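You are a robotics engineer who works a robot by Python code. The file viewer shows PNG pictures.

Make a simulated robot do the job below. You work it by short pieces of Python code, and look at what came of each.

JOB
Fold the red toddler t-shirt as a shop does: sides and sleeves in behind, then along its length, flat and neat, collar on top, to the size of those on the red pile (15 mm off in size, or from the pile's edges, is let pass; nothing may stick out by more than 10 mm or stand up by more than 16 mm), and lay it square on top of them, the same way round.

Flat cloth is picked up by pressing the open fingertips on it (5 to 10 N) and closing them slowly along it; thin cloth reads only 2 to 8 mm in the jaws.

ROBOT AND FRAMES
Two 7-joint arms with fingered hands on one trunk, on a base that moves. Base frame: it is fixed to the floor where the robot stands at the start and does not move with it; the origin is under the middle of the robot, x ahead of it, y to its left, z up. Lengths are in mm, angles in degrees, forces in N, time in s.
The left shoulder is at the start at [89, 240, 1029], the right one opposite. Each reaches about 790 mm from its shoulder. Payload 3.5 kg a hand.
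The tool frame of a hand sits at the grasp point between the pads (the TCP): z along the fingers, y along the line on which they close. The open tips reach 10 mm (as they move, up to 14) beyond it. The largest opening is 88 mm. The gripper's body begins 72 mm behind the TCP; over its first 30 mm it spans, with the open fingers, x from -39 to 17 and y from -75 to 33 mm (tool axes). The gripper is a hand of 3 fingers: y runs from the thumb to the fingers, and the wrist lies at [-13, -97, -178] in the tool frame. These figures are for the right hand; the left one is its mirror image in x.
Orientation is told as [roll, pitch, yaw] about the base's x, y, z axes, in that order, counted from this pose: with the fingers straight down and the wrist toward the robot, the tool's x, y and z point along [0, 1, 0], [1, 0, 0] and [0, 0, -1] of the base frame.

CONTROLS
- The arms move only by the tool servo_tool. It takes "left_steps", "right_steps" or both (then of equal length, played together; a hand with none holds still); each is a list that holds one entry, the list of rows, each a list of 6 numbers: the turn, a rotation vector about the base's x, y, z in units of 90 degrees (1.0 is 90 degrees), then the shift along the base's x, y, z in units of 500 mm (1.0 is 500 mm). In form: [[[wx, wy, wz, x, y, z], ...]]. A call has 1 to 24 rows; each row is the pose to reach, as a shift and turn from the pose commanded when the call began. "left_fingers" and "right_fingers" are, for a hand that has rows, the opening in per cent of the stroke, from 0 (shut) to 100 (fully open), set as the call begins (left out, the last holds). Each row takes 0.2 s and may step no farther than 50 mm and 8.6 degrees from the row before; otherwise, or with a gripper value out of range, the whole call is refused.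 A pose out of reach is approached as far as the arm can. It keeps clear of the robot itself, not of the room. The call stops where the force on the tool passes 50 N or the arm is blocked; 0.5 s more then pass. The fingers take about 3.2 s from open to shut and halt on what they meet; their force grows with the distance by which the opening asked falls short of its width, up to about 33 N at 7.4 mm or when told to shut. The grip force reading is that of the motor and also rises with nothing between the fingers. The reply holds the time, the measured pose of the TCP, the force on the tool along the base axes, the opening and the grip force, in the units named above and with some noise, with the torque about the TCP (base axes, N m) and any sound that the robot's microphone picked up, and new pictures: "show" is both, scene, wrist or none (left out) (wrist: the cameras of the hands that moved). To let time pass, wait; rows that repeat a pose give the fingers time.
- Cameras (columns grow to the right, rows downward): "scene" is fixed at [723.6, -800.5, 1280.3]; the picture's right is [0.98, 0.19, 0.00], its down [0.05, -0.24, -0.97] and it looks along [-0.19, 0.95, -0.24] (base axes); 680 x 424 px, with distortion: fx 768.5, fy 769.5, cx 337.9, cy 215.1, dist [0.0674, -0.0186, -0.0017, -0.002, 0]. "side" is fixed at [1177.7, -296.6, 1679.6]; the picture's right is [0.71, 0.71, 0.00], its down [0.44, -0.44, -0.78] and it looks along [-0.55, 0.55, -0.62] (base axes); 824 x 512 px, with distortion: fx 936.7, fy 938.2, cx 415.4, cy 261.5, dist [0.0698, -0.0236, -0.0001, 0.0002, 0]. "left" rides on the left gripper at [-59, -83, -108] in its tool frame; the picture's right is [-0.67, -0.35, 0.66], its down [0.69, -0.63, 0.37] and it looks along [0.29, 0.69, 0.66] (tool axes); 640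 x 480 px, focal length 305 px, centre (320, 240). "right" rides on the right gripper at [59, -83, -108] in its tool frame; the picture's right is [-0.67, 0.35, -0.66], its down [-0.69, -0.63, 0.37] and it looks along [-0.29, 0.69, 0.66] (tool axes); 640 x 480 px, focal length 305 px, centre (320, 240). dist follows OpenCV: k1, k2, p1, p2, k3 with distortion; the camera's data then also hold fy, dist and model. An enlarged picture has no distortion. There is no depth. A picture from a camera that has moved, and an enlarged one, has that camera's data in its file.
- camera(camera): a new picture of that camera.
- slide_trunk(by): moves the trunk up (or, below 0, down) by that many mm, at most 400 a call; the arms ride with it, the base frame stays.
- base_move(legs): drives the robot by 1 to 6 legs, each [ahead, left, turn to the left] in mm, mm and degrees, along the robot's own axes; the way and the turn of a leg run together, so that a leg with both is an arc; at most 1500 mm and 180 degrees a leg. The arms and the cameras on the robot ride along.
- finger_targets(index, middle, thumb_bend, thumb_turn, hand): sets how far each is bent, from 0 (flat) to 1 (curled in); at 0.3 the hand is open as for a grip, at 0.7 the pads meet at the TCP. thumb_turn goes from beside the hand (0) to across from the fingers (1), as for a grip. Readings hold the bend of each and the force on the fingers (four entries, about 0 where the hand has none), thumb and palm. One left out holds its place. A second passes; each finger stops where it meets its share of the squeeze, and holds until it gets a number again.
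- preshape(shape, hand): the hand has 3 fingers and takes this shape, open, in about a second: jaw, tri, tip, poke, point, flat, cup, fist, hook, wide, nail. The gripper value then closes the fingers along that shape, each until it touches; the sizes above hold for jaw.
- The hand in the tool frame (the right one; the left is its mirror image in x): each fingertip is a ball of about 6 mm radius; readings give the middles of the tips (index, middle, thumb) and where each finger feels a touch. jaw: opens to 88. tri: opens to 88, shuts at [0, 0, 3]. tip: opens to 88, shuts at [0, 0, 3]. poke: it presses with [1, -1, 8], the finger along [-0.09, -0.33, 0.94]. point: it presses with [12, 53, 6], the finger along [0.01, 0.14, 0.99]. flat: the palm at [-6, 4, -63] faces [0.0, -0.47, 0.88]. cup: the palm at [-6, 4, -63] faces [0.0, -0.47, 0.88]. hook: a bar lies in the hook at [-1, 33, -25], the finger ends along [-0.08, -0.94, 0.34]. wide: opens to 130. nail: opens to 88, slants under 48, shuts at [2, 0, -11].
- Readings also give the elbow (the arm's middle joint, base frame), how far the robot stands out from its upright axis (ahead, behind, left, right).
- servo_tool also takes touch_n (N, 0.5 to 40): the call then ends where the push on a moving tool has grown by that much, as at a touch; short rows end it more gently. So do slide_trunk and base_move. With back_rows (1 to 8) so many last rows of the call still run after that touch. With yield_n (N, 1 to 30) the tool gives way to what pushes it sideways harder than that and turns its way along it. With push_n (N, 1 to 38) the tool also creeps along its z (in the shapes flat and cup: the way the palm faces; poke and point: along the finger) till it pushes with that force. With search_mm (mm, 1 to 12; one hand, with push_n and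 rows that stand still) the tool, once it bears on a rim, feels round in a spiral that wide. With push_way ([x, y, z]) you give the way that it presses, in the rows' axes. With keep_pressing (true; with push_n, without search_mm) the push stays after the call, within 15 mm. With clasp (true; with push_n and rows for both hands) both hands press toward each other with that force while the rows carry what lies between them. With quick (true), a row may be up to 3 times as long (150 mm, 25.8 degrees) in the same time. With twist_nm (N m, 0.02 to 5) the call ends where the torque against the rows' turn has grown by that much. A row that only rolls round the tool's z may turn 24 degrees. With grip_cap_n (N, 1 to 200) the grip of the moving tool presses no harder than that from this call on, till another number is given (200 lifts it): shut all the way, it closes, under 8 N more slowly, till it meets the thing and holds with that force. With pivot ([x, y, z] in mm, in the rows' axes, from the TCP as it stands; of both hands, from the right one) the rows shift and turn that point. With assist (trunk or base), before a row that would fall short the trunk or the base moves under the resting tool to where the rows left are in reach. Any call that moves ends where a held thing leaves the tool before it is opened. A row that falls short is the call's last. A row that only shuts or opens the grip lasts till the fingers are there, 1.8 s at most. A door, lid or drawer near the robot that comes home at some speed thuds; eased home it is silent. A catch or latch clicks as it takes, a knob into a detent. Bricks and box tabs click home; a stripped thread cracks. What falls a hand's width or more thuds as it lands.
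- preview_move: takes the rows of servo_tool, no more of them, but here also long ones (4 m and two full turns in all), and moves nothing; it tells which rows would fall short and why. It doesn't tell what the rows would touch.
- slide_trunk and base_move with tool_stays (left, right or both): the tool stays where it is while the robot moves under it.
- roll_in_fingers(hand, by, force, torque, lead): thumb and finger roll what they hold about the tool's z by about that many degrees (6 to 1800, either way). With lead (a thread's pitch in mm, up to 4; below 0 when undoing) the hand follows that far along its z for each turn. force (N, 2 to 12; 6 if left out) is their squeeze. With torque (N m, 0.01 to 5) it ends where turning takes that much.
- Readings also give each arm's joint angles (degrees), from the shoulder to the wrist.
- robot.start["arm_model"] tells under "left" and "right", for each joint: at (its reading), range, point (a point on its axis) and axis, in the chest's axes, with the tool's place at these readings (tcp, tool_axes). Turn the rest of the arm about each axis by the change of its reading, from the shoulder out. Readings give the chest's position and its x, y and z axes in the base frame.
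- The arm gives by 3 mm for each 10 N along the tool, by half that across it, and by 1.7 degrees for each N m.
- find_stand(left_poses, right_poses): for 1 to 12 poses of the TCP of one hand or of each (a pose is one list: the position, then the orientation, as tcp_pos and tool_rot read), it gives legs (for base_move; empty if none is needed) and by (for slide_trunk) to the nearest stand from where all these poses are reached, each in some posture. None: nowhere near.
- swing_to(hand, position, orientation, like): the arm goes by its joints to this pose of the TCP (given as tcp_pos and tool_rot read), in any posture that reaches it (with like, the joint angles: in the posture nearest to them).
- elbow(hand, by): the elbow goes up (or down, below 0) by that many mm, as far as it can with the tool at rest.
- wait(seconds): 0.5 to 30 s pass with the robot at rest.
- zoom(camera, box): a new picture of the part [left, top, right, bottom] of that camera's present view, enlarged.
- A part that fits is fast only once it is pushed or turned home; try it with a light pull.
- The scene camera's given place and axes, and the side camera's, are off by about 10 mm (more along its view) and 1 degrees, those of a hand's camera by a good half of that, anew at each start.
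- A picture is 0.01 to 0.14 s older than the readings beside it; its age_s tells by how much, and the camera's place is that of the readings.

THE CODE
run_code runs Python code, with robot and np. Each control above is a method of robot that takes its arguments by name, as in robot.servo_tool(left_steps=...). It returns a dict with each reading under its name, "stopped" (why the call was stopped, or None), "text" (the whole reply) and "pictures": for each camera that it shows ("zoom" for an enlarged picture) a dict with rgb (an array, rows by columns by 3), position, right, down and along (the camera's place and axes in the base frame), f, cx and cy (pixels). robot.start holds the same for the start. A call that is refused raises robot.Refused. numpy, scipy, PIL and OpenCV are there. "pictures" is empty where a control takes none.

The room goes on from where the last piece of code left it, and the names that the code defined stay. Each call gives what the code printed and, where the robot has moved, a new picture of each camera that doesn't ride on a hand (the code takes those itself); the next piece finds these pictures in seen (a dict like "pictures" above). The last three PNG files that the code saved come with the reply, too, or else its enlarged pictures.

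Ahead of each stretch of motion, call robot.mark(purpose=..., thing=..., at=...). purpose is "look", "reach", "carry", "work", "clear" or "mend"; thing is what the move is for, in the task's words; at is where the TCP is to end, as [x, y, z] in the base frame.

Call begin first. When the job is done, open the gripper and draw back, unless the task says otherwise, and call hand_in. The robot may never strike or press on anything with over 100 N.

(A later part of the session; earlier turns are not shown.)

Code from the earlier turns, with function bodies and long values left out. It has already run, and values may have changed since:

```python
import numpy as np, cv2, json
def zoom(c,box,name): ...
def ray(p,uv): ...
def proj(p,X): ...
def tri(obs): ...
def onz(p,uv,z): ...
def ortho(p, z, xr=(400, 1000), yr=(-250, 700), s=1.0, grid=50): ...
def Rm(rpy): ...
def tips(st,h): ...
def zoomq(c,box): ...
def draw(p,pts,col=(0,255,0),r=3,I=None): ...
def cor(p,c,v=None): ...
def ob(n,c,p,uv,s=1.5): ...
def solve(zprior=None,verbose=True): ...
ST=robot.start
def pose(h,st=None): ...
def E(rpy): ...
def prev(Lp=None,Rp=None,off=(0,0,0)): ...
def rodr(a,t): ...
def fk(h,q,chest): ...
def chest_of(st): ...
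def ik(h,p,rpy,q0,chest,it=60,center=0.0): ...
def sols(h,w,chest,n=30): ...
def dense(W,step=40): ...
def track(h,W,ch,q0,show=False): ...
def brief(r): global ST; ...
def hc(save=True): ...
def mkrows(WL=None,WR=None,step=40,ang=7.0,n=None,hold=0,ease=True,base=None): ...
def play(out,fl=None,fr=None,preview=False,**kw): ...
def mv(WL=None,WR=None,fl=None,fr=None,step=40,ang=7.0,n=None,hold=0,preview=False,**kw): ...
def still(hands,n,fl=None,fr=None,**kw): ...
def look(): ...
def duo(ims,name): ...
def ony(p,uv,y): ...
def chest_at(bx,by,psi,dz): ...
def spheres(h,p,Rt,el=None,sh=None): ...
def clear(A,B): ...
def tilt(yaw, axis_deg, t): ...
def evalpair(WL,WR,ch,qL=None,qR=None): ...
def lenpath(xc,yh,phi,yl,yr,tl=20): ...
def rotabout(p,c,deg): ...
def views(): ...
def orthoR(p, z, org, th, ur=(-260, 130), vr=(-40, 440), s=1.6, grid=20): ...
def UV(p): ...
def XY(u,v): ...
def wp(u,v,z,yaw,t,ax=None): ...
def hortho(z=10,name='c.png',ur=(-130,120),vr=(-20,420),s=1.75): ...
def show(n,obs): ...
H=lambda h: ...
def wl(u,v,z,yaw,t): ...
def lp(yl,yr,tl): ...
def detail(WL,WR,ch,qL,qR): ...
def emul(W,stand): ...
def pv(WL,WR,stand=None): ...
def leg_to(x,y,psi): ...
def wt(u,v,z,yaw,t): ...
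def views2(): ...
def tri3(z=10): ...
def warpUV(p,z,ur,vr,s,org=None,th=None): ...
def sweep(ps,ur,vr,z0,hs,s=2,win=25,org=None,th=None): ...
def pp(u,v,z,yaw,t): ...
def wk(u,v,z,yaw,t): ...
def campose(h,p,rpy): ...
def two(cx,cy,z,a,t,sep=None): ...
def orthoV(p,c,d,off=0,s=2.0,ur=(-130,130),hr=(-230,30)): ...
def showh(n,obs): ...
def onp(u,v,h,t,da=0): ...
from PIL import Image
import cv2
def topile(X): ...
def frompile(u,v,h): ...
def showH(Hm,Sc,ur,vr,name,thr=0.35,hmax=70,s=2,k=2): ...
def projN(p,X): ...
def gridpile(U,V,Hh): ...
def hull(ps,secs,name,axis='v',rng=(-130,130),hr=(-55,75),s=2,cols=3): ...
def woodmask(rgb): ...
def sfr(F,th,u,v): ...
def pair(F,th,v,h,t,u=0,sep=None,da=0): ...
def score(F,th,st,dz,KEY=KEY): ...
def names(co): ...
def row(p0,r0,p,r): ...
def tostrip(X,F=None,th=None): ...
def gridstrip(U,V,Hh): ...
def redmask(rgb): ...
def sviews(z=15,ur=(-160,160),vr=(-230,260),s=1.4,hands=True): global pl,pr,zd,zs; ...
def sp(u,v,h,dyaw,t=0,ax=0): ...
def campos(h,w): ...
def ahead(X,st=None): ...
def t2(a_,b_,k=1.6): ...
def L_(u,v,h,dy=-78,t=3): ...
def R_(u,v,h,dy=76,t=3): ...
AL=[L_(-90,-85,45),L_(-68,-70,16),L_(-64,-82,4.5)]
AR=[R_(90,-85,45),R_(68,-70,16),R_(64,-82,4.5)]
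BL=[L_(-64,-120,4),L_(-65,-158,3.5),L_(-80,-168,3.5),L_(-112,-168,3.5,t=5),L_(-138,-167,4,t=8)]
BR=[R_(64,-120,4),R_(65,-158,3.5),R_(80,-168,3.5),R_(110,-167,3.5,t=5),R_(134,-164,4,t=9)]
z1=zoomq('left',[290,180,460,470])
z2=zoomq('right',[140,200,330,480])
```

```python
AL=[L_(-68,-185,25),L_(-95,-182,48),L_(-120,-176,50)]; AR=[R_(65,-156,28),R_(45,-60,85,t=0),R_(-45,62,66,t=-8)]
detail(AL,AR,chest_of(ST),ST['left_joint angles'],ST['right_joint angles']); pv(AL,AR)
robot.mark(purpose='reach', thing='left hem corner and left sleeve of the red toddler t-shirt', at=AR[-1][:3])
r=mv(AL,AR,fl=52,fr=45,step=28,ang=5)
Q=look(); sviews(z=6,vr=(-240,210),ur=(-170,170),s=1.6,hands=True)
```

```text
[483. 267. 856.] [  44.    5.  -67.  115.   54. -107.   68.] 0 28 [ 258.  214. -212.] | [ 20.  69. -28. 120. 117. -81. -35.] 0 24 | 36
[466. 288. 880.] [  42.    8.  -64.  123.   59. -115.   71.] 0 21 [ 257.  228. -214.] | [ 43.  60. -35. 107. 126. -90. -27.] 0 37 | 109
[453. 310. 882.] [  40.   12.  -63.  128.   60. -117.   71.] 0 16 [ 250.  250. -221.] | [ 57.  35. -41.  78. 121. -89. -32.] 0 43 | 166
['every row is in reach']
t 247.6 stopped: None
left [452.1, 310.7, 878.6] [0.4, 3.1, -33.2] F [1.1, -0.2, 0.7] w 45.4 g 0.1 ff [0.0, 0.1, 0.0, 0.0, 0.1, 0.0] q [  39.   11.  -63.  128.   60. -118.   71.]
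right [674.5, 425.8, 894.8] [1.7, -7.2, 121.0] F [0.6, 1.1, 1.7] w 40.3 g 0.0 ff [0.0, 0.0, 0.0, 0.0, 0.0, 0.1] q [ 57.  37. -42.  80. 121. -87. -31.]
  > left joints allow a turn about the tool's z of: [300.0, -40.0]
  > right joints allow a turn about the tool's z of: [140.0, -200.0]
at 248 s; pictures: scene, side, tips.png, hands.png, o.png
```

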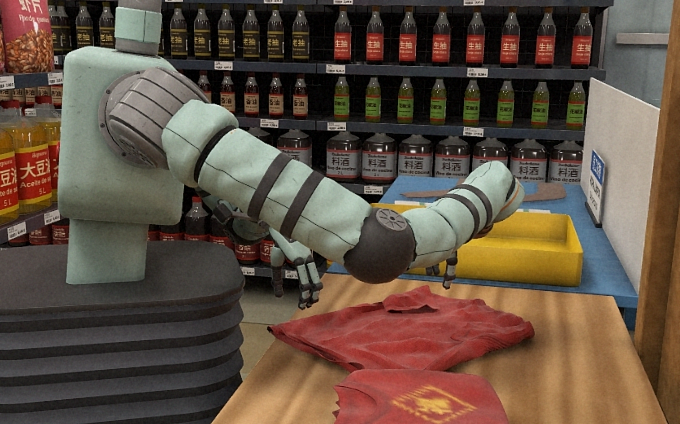

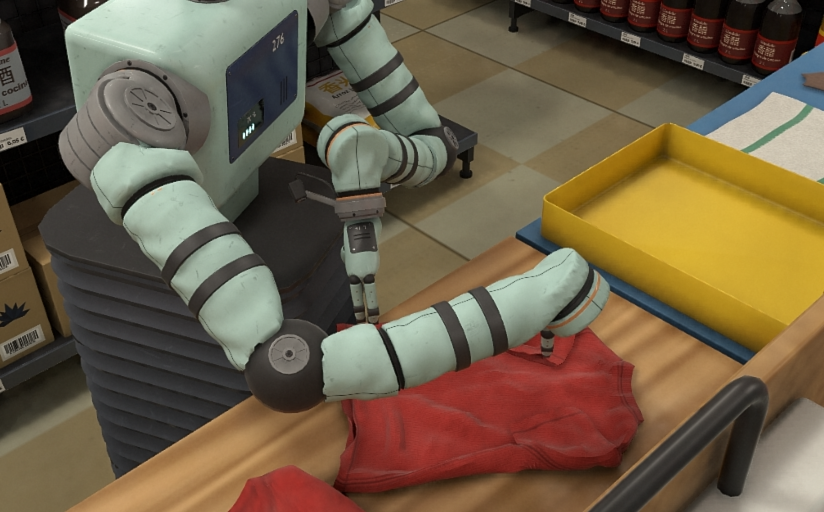

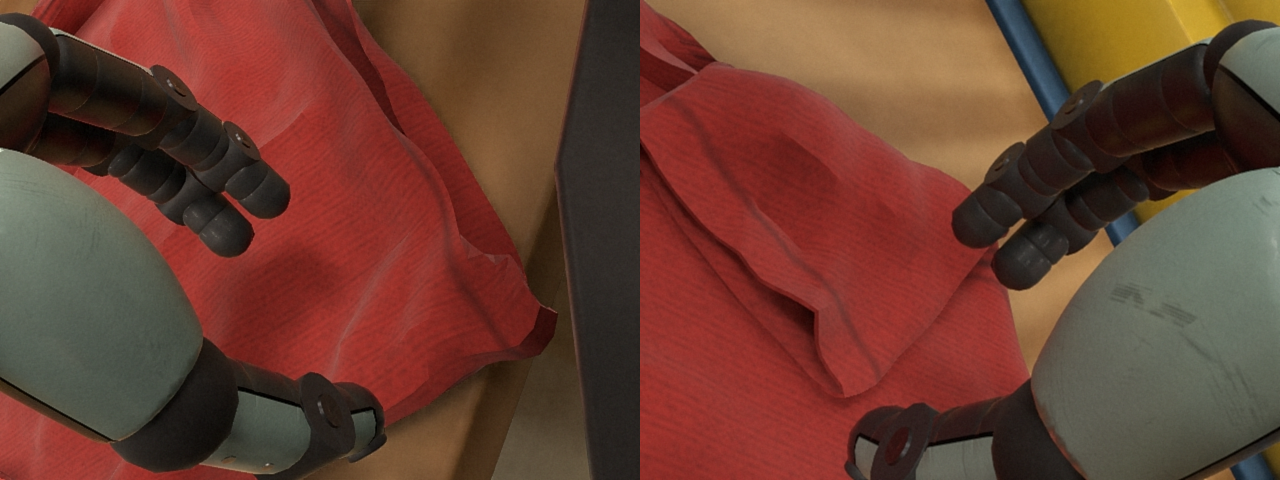

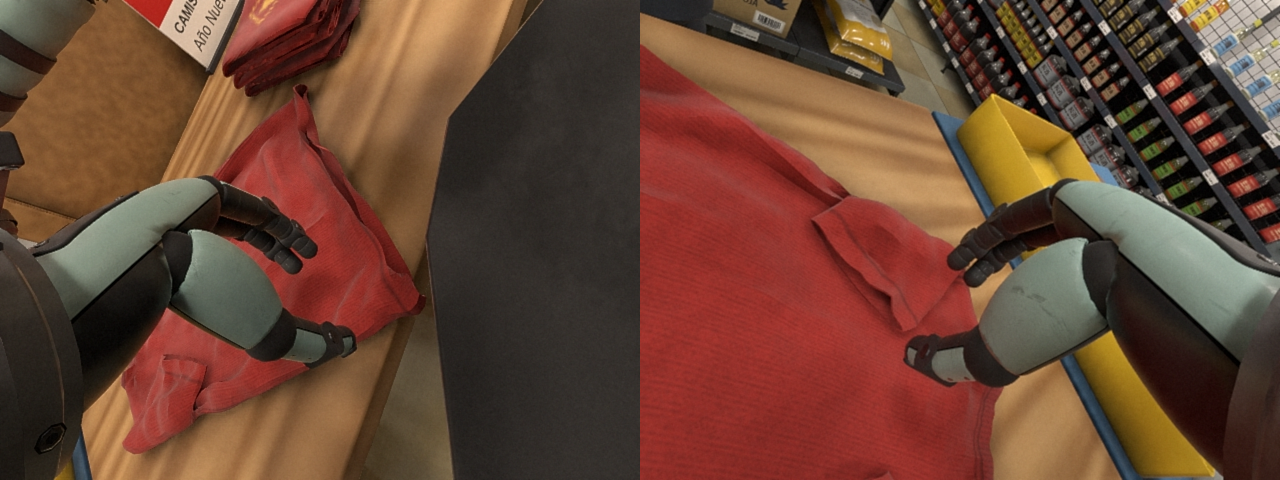

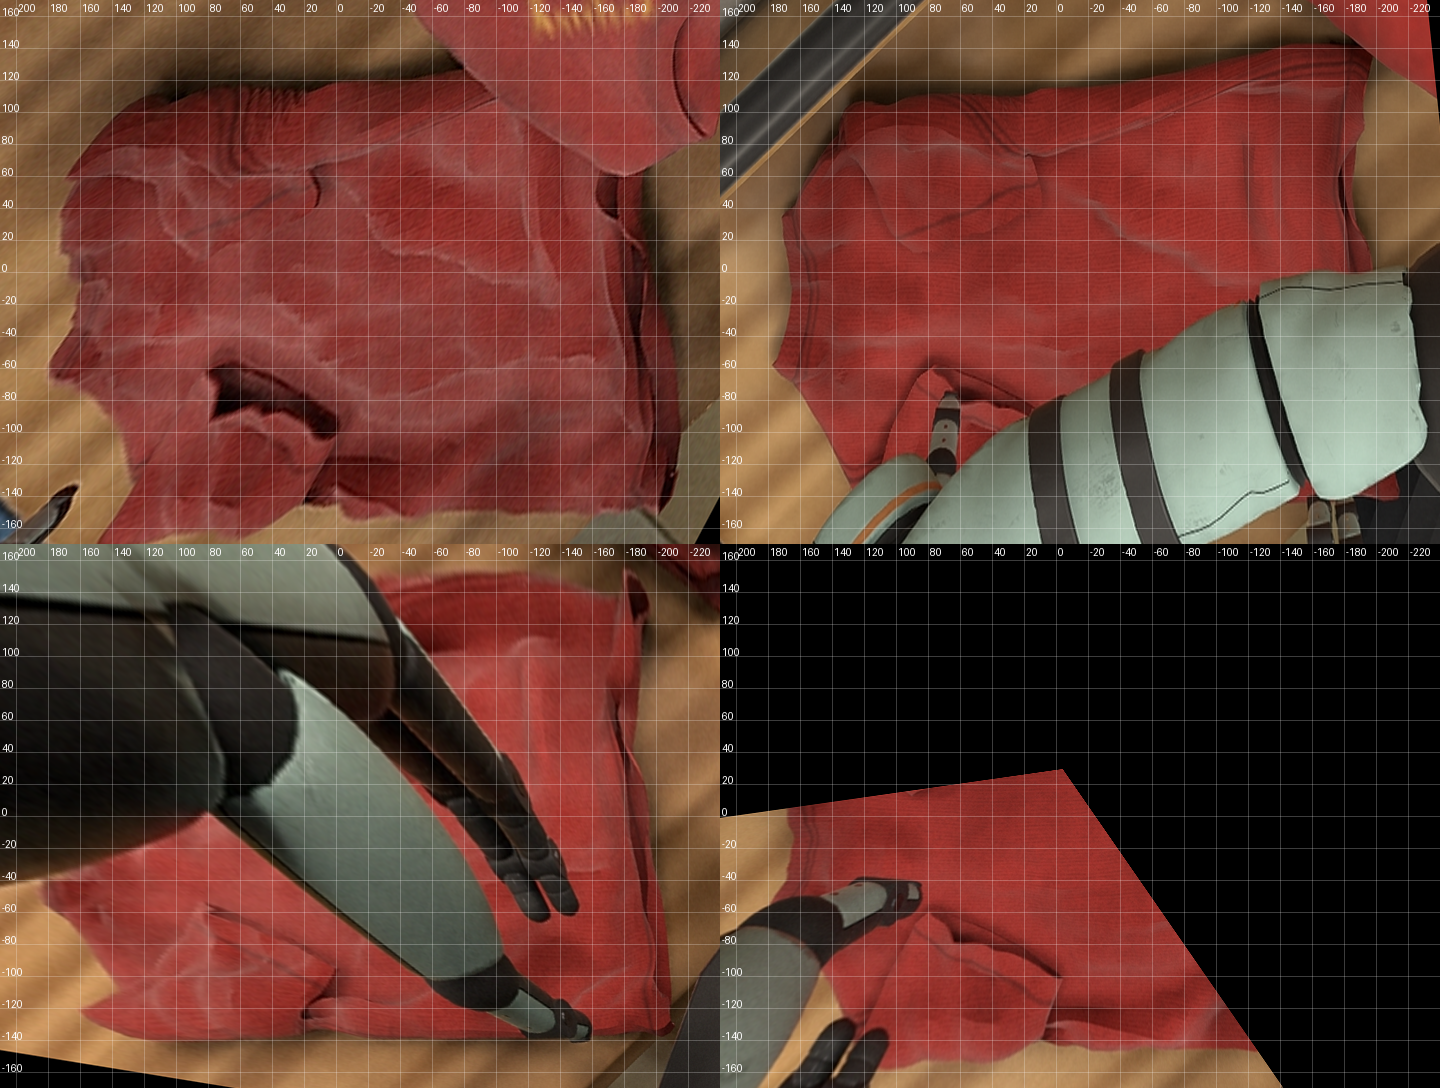

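```python
GL=[L_(-122,-182,20,-82,2),L_(-122,-183,1,-84,2)]; GR=[R_(-70,68,30,66,-5),R_(-75,69,5,64,-3)]
detail(GL,GR,chest_of(ST),ST['left_joint angles'],ST['right_joint angles'])
r=mv(GL,GR,step=13,ang=4)
Q=look()
```

```text
[447. 308. 852.] [  36.   14.  -66.  126.   53. -106.   61.] 0 18 [ 236.  266. -231.] | [ 54.  34. -45.  82. 107. -77. -23.] 0 57 | 143
[446. 307. 832.] [  35.   15.  -67.  124.   51. -101.   56.] 0 20 [ 231.  274. -234.] | [ 53.  32. -47.  81. 102. -74. -22.] 0 55 | 137
t 249.2 stopped: None
left [446.6, 307.1, 833.7] [0.3, 2.1, -38.7] F [0.7, 0.1, 2.1] w 45.4 g 0.1 ff [0.1, 0.0, 0.1, 0.0, 0.0, 0.1] q [  37.   15.  -68.  125.   51. -101.   58.]
right [658.1, 451.9, 836.6] [1.4, -2.9, 108.8] F [0.0, 1.2, 1.7] w 40.3 g 0.1 ff [0.0, 0.1, 0.0, 0.0, 0.0, 0.1] q [ 53.  32. -46.  82. 102. -74. -21.]
  > left joints allow a turn about the tool's z of: [290.0, -50.0]
  > right joints allow a turn about the tool's z of: [130.0, -80.0]
at 249 s; pictures: scene, side, tips.png, hands.png
```

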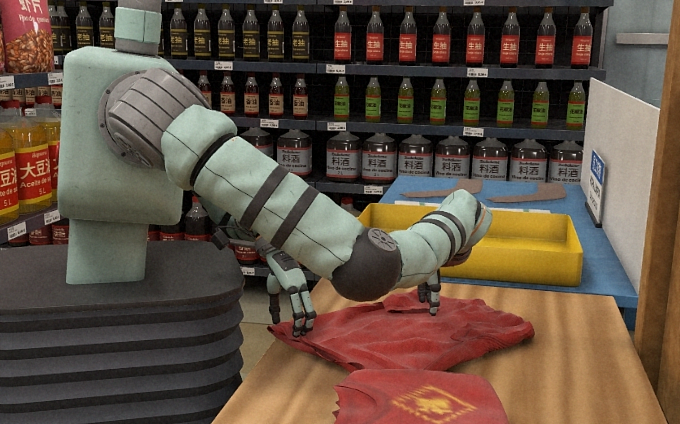

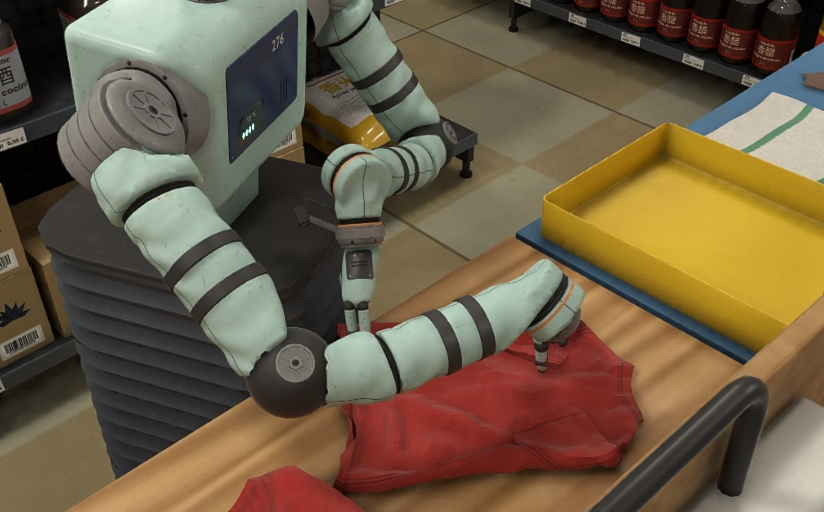

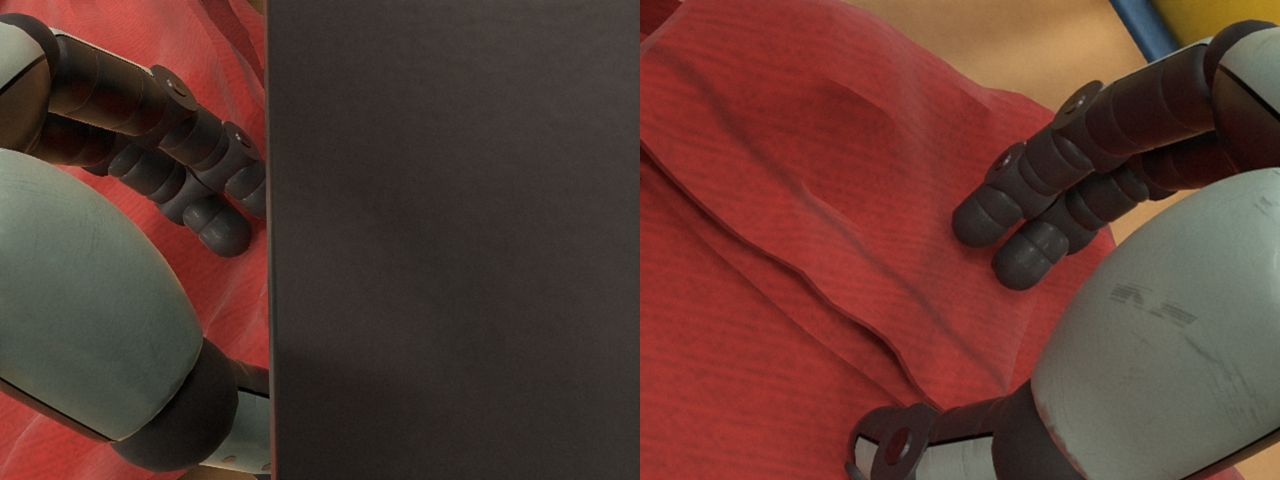

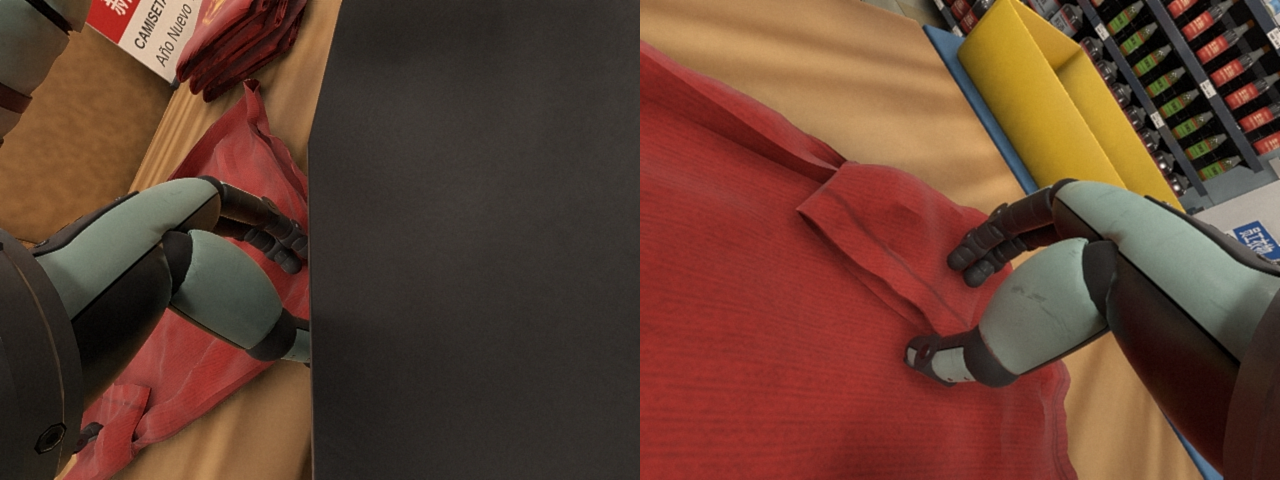

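```python
r=mv([L_(-122,-183,0,-84,1)],[R_(-76,69,4,64,-2)],fl=0,fr=0,n=2,hold=7,grip_cap_n=14)
print(ST['left_fingertips'],ST['right_fingertips'])
robot.mark(purpose='work', thing='left side and sleeve of the red toddler t-shirt (fold in)', at=R_(45,70,12)[:3])
r=mv([L_(-118,-183,22,-84,4),L_(-104,-182,44,-84,8)],[R_(-68,69,26,64,-3),R_(-48,69,52,64,-6)],step=13,ang=4)
Q=look()
```

```text
t 251.5 stopped: None
left [446.2, 306.0, 832.6] [0.0, 0.9, -39.2] F [1.7, -0.4, 7.3] w 0.0 g 12.7 ff [0.0, 0.0, 0.1, 0.1, 0.0, 0.0] q [ 36.  16. -68. 125.  49. -99.  57.]
right [656.8, 452.1, 836.1] [0.9, -1.7, 108.8] F [0.6, 1.2, 2.9] w 0.0 g 14.0 ff [0.0, 0.0, 0.1, 0.1, 0.0, 0.0] q [ 53.  32. -47.  83. 100. -74. -20.]
  > left joints allow a turn about the tool's z of: [290.0, -50.0]
  > right joints allow a turn about the tool's z of: [130.0, -80.0]
[[-5.2, 4.9, 3.7], [9.7, 4.5, 3.6], [0.7, -8.7, 3.6]] [[5.6, 5.3, 3.8], [-9.4, 3.1, 5.8], [-0.2, -9.1, 4.6]]
t 253.3 stopped: None
left [459.2, 295.2, 873.5] [1.0, 7.9, -39.1] F [-0.8, -0.2, 0.9] w 0.0 g 14.2 ff [0.0, 0.1, 0.0, 0.0, 0.0, 0.0] q [  44.    8.  -64.  122.   67. -119.   68.]
right [677.0, 432.2, 883.1] [2.8, -5.5, 109.1] F [0.4, 0.8, 0.8] w 0.0 g 14.2 ff [0.0, 0.0, 0.0, 0.0, 0.0, 0.0] q [ 55.  37. -43.  84. 111. -78. -21.]
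  > left joints allow a turn about the tool's z of: [150.0, -40.0]
  > right joints allow a turn about the tool's z of: [130.0, -210.0]
at 253 s; pictures: scene, side, tips.png, hands.png
```

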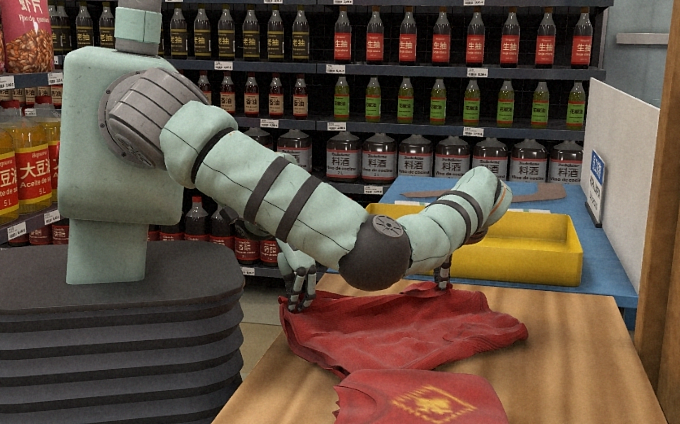

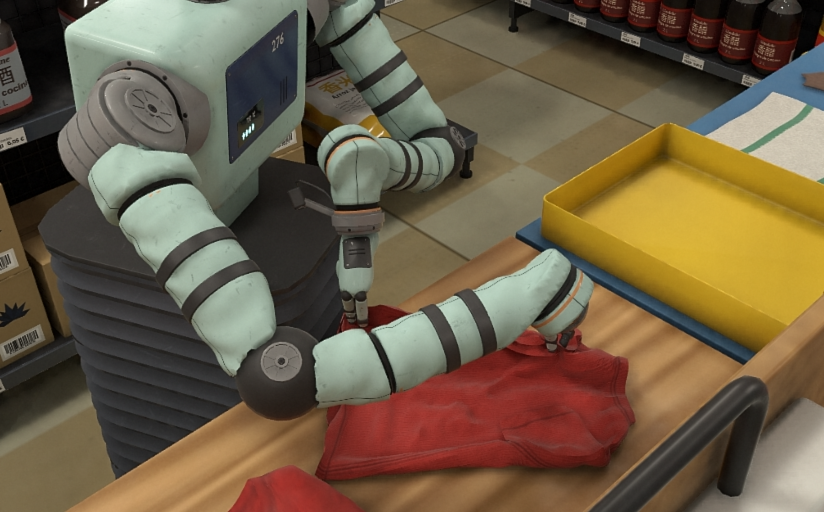

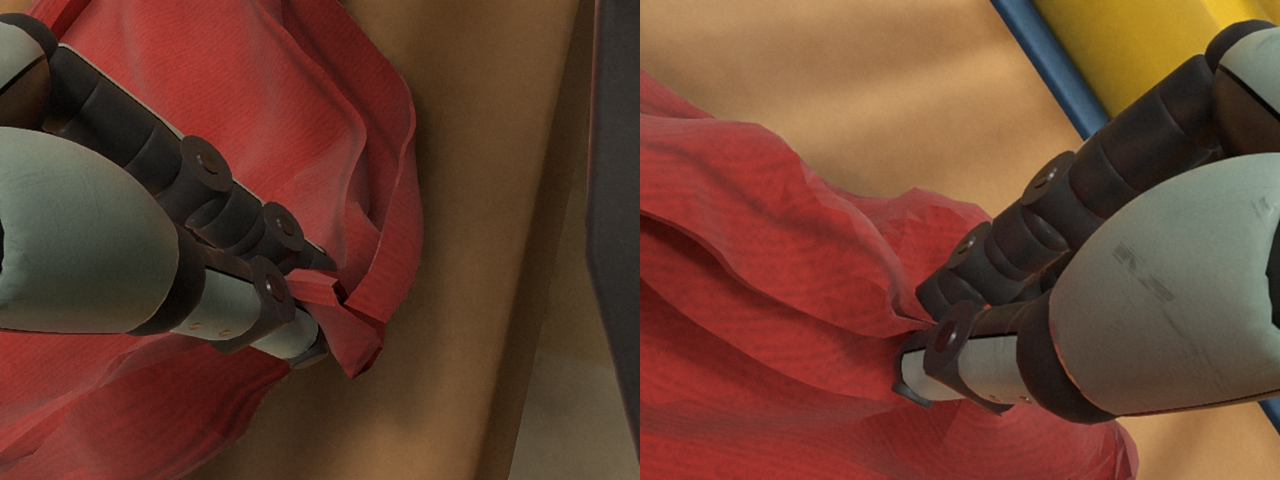

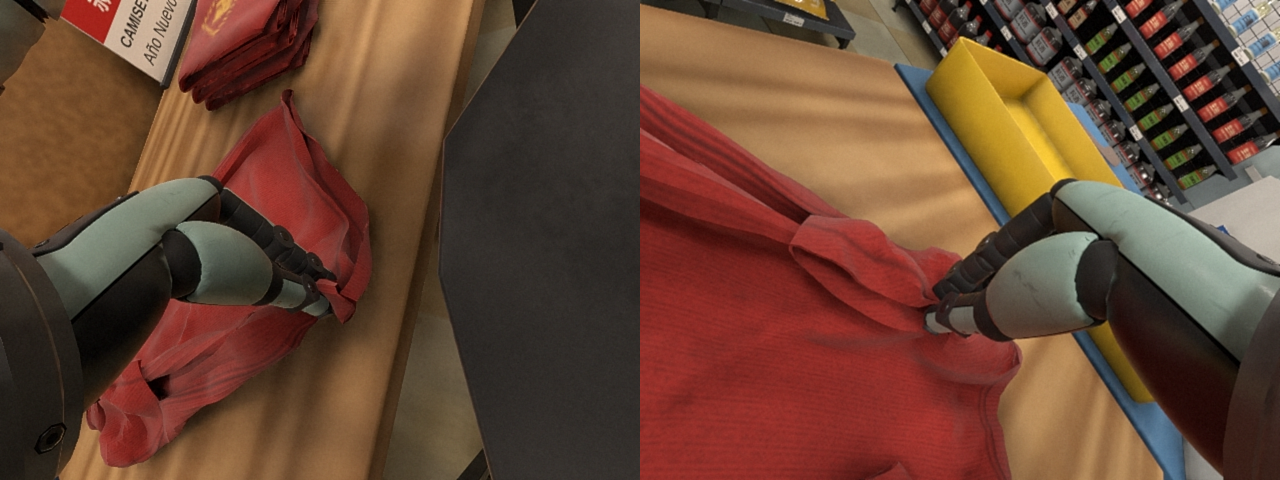

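```python
z1=zoomq('right',[100,150,420,420]); z2=zoomq('left',[60,330,260,480]); z3=zoomq('side',[480,310,660,440]); z4=zoomq('scene',[380,265,540,365])
rs=lambda z:cv2.resize(z['rgb'],(int(z['rgb'].shape[1]*520/z['rgb'].shape[0]),520),interpolation=cv2.INTER_CUBIC)
Image.fromarray(np.hstack([rs(z1),rs(z2)])).save('a.png'); Image.fromarray(np.hstack([rs(z3),rs(z4)])).save('b.png')
sviews(z=6,vr=(-240,210),ur=(-170,170),s=1.6,hands=False)
```

```text
at 253 s; pictures: a.png, b.png, o.png
```

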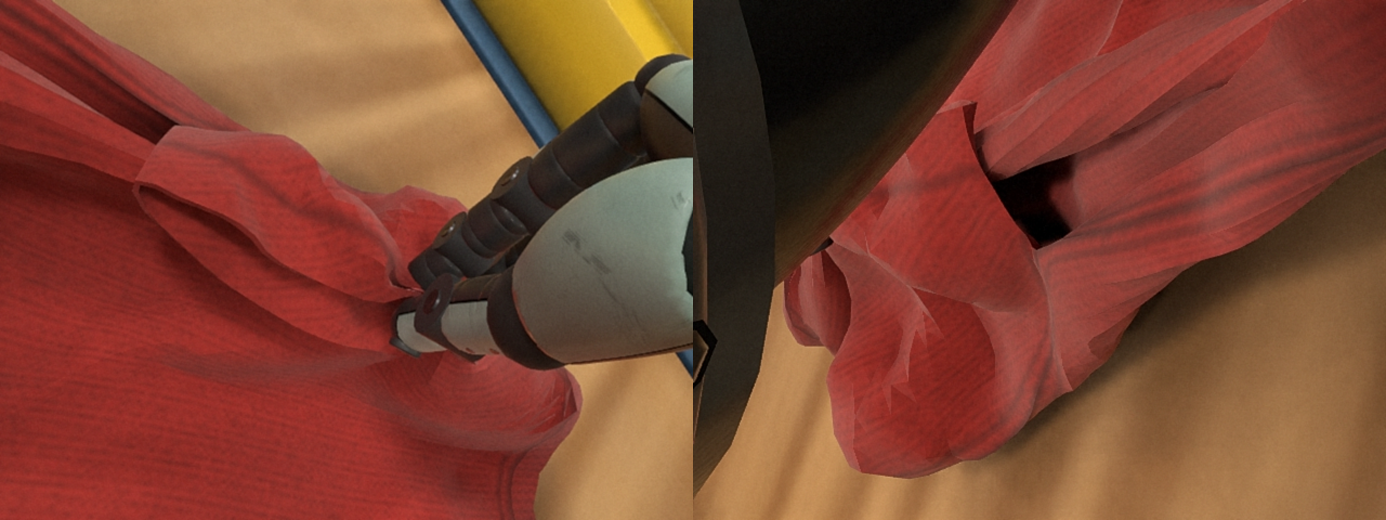

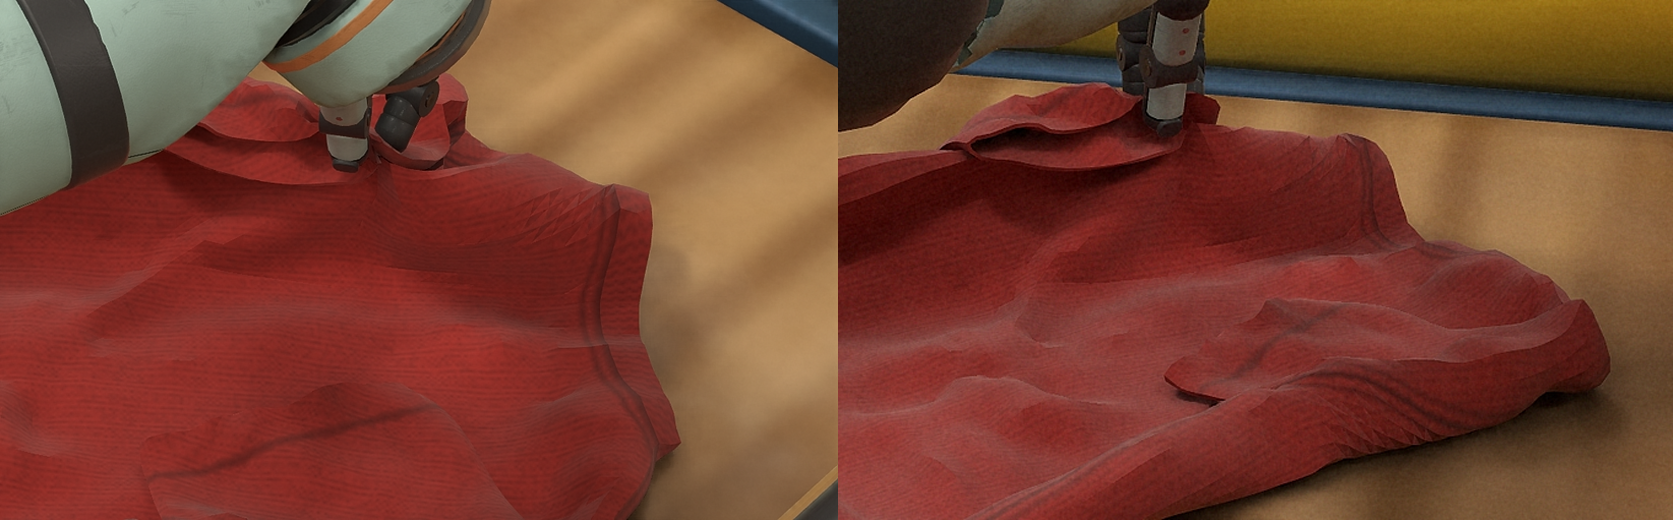

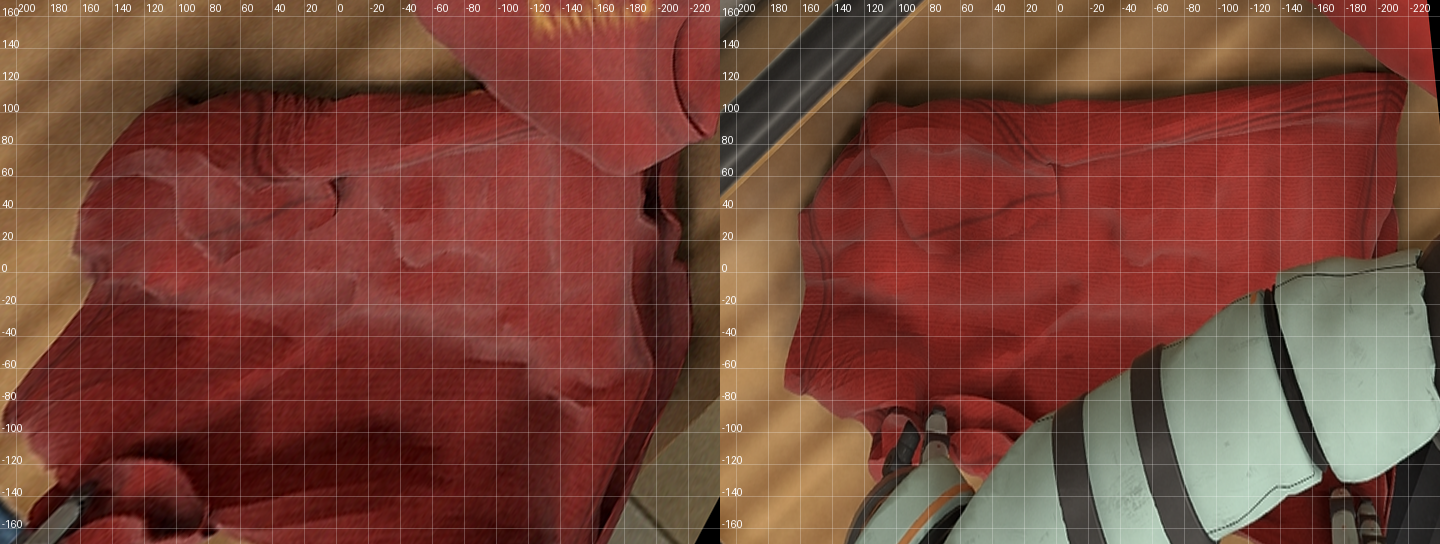

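```python
robot.mark(purpose='mend', thing='left sleeve of the red toddler t-shirt', at=R_(-82,74,14)[:3])
r=mv(None,[R_(-70,72,34,64,-3),R_(-84,74,13,64,-2)],step=12,ang=4)
r=mv(None,[R_(-83,74,19,64,-2)],fr=36,n=3,hold=2)
Q=look()
z3=zoomq('side',[480,310,660,440]); z4=zoomq('scene',[380,265,540,365]); Image.fromarray(np.hstack([rs(z3),rs(z4)])).save('b.png')
```

```text
t 255.1 stopped: None
left [459.0, 295.3, 873.4] [1.0, 7.9, -39.1] F [-1.4, -0.5, 1.2] w 0.0 g 14.1 ff [0.1, 0.0, 0.1, 0.0, 0.0, 0.0] q [  44.    8.  -64.  122.   67. -118.   68.]
right [654.4, 462.7, 844.7] [0.6, -1.9, 108.9] F [0.8, 0.2, 1.2] w 0.0 g 13.8 ff [0.1, 0.1, 0.0, 0.0, 0.0, 0.0] q [ 54.  31. -47.  82. 100. -75. -18.]
  > right joints allow a turn about the tool's z of: [100.0, -80.0]
t 256.2 stopped: None
left [459.2, 295.0, 873.9] [1.0, 7.9, -39.1] F [-0.8, -0.5, 0.5] w 0.0 g 13.9 ff [0.1, 0.0, 0.0, 0.1, 0.0, 0.0] q [  44.    8.  -64.  122.   67. -118.   68.]
right [656.1, 460.9, 850.1] [0.8, -1.4, 108.9] F [1.4, 0.6, 1.8] w 33.0 g 0.1 ff [0.0, 0.1, 0.0, 0.1, 0.0, 0.0] q [ 55.  32. -47.  83. 100. -76. -17.]
  > right joints allow a turn about the tool's z of: [110.0, -80.0]
at 256 s; pictures: scene, side, tips.png, hands.png, b.png
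```

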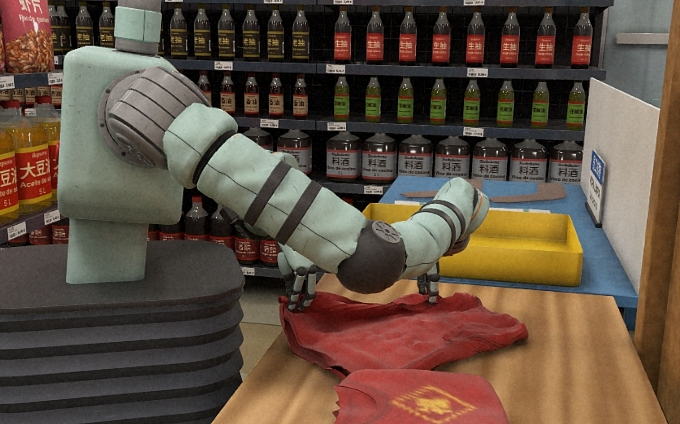

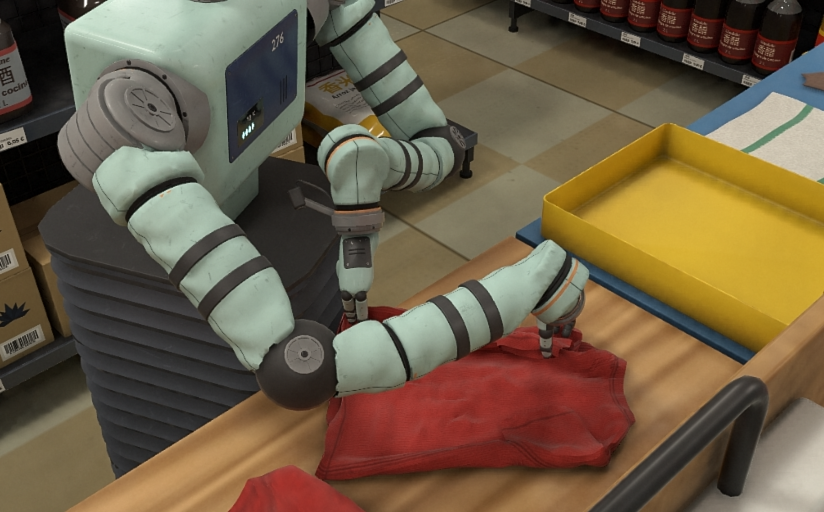

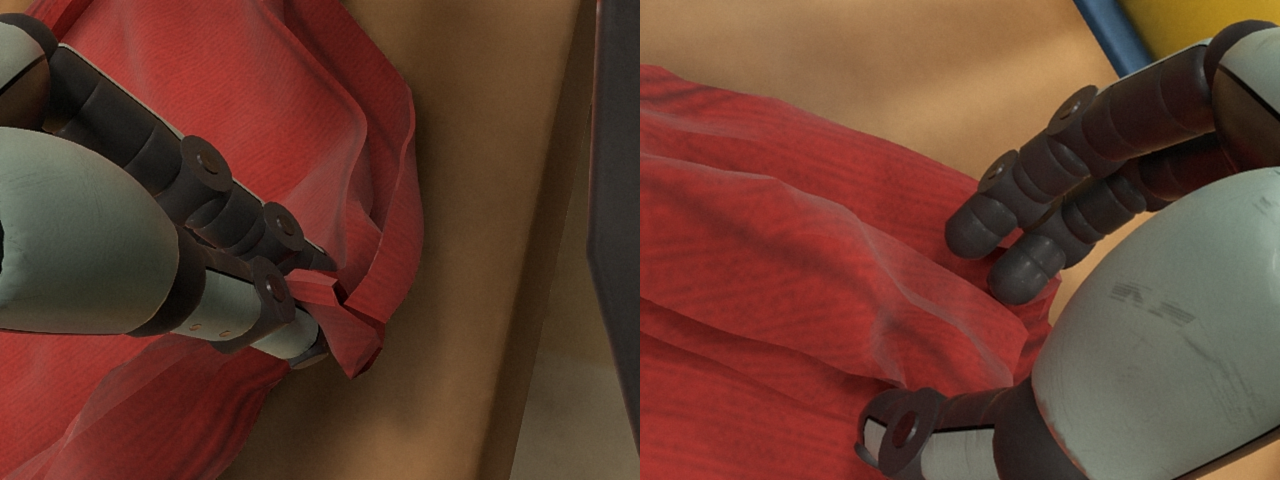

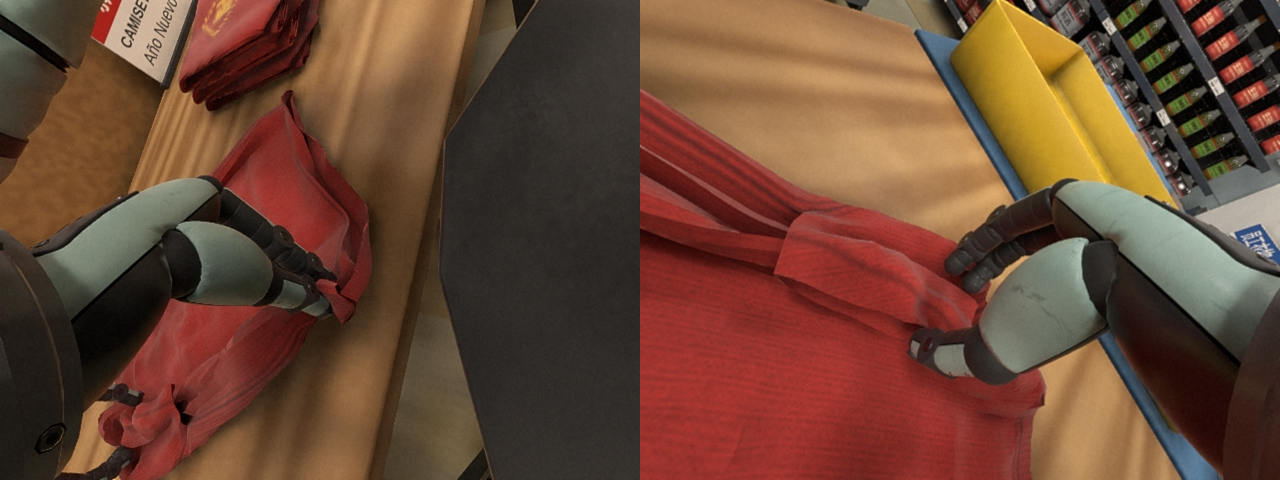

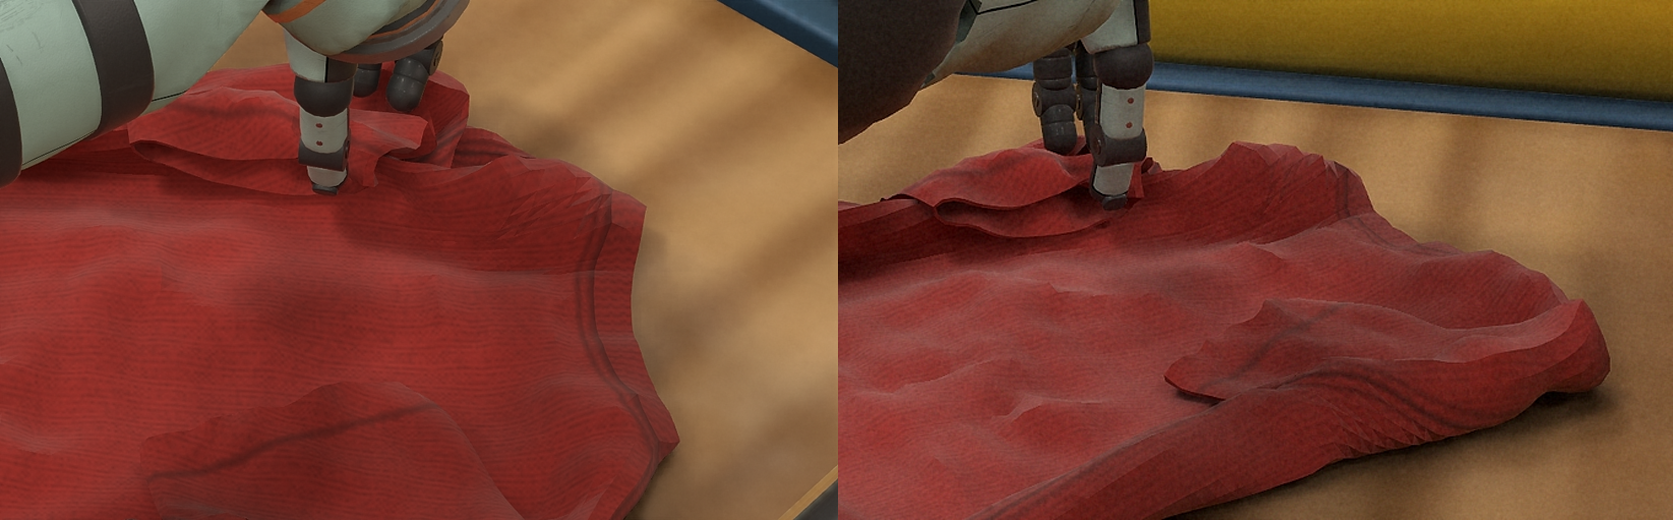

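```python
zd=cor(zoomq('side',[485,315,615,385]),'side'); zs=cor(zoomq('scene',[380,280,490,330]),'scene'); zr=cor(zoomq('right',[100,170,360,400]),'right'); zl=cor(zoomq('left',[70,350,250,480]),'left')
Image.fromarray(zd['rgb']).save('a.png'); Image.fromarray(zs['rgb']).save('b.png'); Image.fromarray(np.hstack([zr['rgb'],zl['rgb']])).save('c.png')
print(zd['rgb'].shape,zs['rgb'].shape,zr['rgb'].shape)
```

```text
(511, 824, 3) (423, 680, 3) (480, 640, 3)
at 256 s; pictures: a.png, b.png, c.png
```

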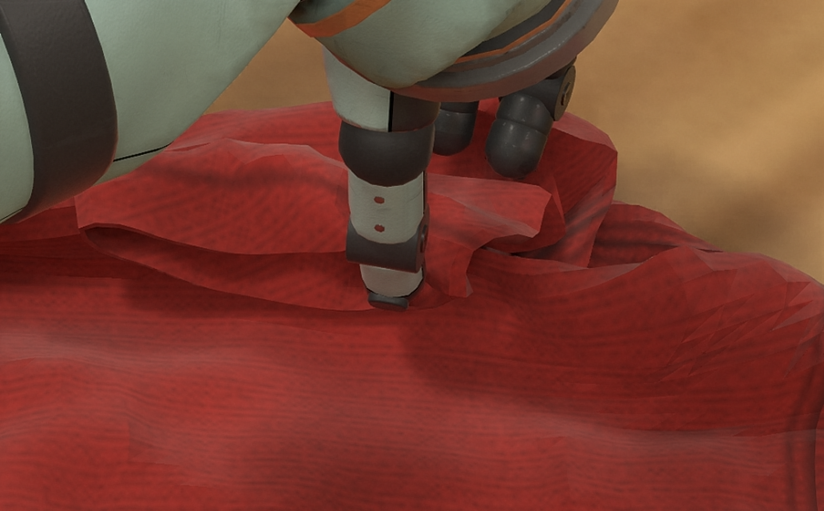

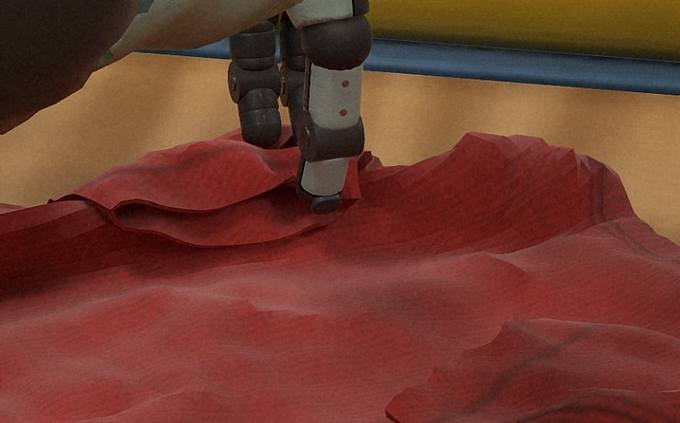

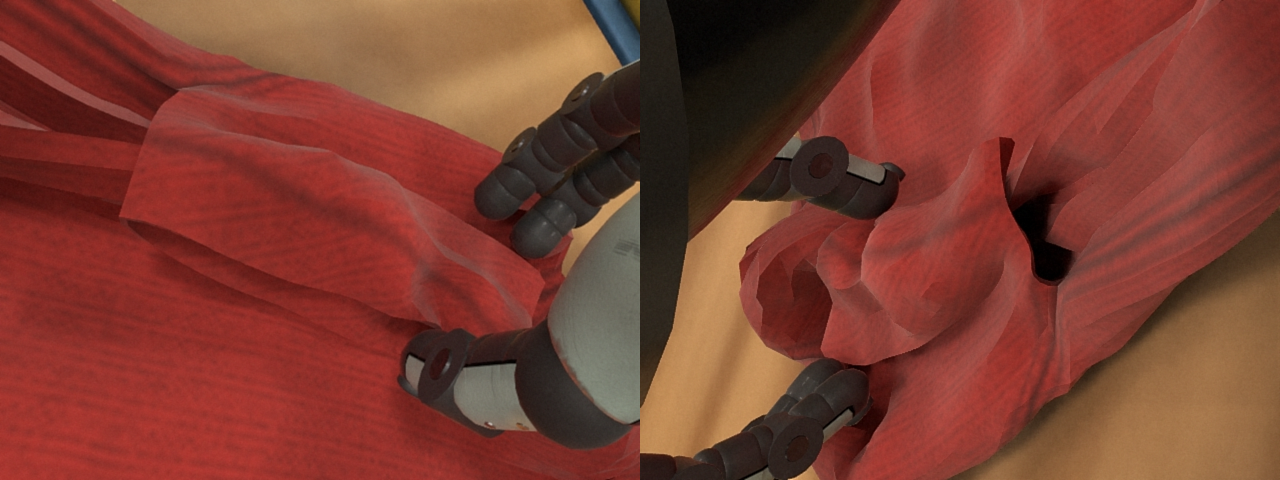

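```python
for n,obs in [('cuff low',[(zd,(80,228)),(zs,(112,212)),(zr,(121,215)),(zl,(1005-640,138))]),('cuff low2',[(zs,(112,212)),(zr,(121,215))]),('cuff topcorner',[(zd,(470,295)),(zs,(360,198))]),('ridge sh',[(zd,(690,250)),(zs,(468,133))]),('top edge mid',[(zs,(210,208)),(zd,(262,252))]),('bot edge mid',[(zs,(200,245)),(zd,(235,297))]),('underarm',[(zr,(180,90)),(zl,(1052-640,283))]),('underarm bend',[(zr,(152,120)),(zs,(80,195))])]:
    o=tri(obs); print(n,tostrip(o[0]),o[1])
print(tostrip(zl['position']),tostrip(zr['position']))
```

```text
cuff low [-75.4   1.6  24.9] [0.6, 0.9, 1.1, 1.1]
cuff low2 [-76.4   2.3  24. ] [0.7, 0.7]
cuff topcorner [-64.3  80.5  16.8] [0.4, 0.4]
ridge sh [-68.6 124.6  25.8] [0.3, 0.3]
top edge mid [-77.9  39.1  17.1] [0.4, 0.4]
bot edge mid [-74.5  33.7   8.2] [0.9, 0.9]
underarm [-107.8    4.6   15.5] [1.1, 1.1]
underarm bend [-93.3   2.8  24.3] [2.4, 2.4]
[-171.8 -255.   175.9] [-31.6 -12.8 136.6]
at 256 s; pictures: none, as the robot has not moved
```

```python
r=mv([L_(-118,-183,30,-84,5)],[R_(-82,73,3,64,0)],step=8,ang=3)
r=mv([L_(-132,-182,16,-84,3)],[R_(-99,81,2,64,0)],fr=80,n=7)
Q=look()
z3=zoomq('side',[460,300,660,440]); z4=zoomq('scene',[370,265,540,365]); Image.fromarray(np.hstack([rs(z3),rs(z4)])).save('b.png')
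```

```text
t 257.3 stopped: None
left [448.9, 304.7, 861.4] [0.5, 5.1, -39.0] F [1.7, -0.7, 1.2] w 0.0 g 13.9 ff [0.0, 0.0, 0.0, 0.1, 0.0, 0.1] q [  40.   12.  -65.  125.   61. -112.   64.]
right [655.2, 459.8, 834.6] [0.3, -0.2, 109.0] F [1.4, 1.6, 3.4] w 33.3 g 0.0 ff [0.0, 0.1, 0.1, 0.2, 0.0, 0.0] q [ 54.  31. -48.  82.  98. -75. -18.]
  > left joints allow a turn about the tool's z of: [300.0, -40.0]
  > right joints allow a turn about the tool's z of: [110.0, -80.0]
t 259.2 stopped: None
left [440.2, 314.3, 847.7] [0.4, 3.1, -38.9] F [0.3, -0.9, 1.6] w 0.0 g 13.6 ff [0.0, 0.0, 0.0, 0.0, 0.0, 0.0] q [  37.   16.  -67.  128.   55. -106.   61.]
right [649.1, 476.8, 833.2] [-0.1, -0.2, 109.0] F [1.0, 1.5, 1.7] w 69.4 g 0.1 ff [0.0, 0.0, 0.0, 0.0, 0.0, 0.0] q [ 55.  28. -49.  80.  97. -74. -18.]
  > left joints allow a turn about the tool's z of: [290.0, -50.0]
  > right joints allow a turn about the tool's z of: [110.0, -70.0]
at 259 s; pictures: scene, side, tips.png, hands.png, b.png
```

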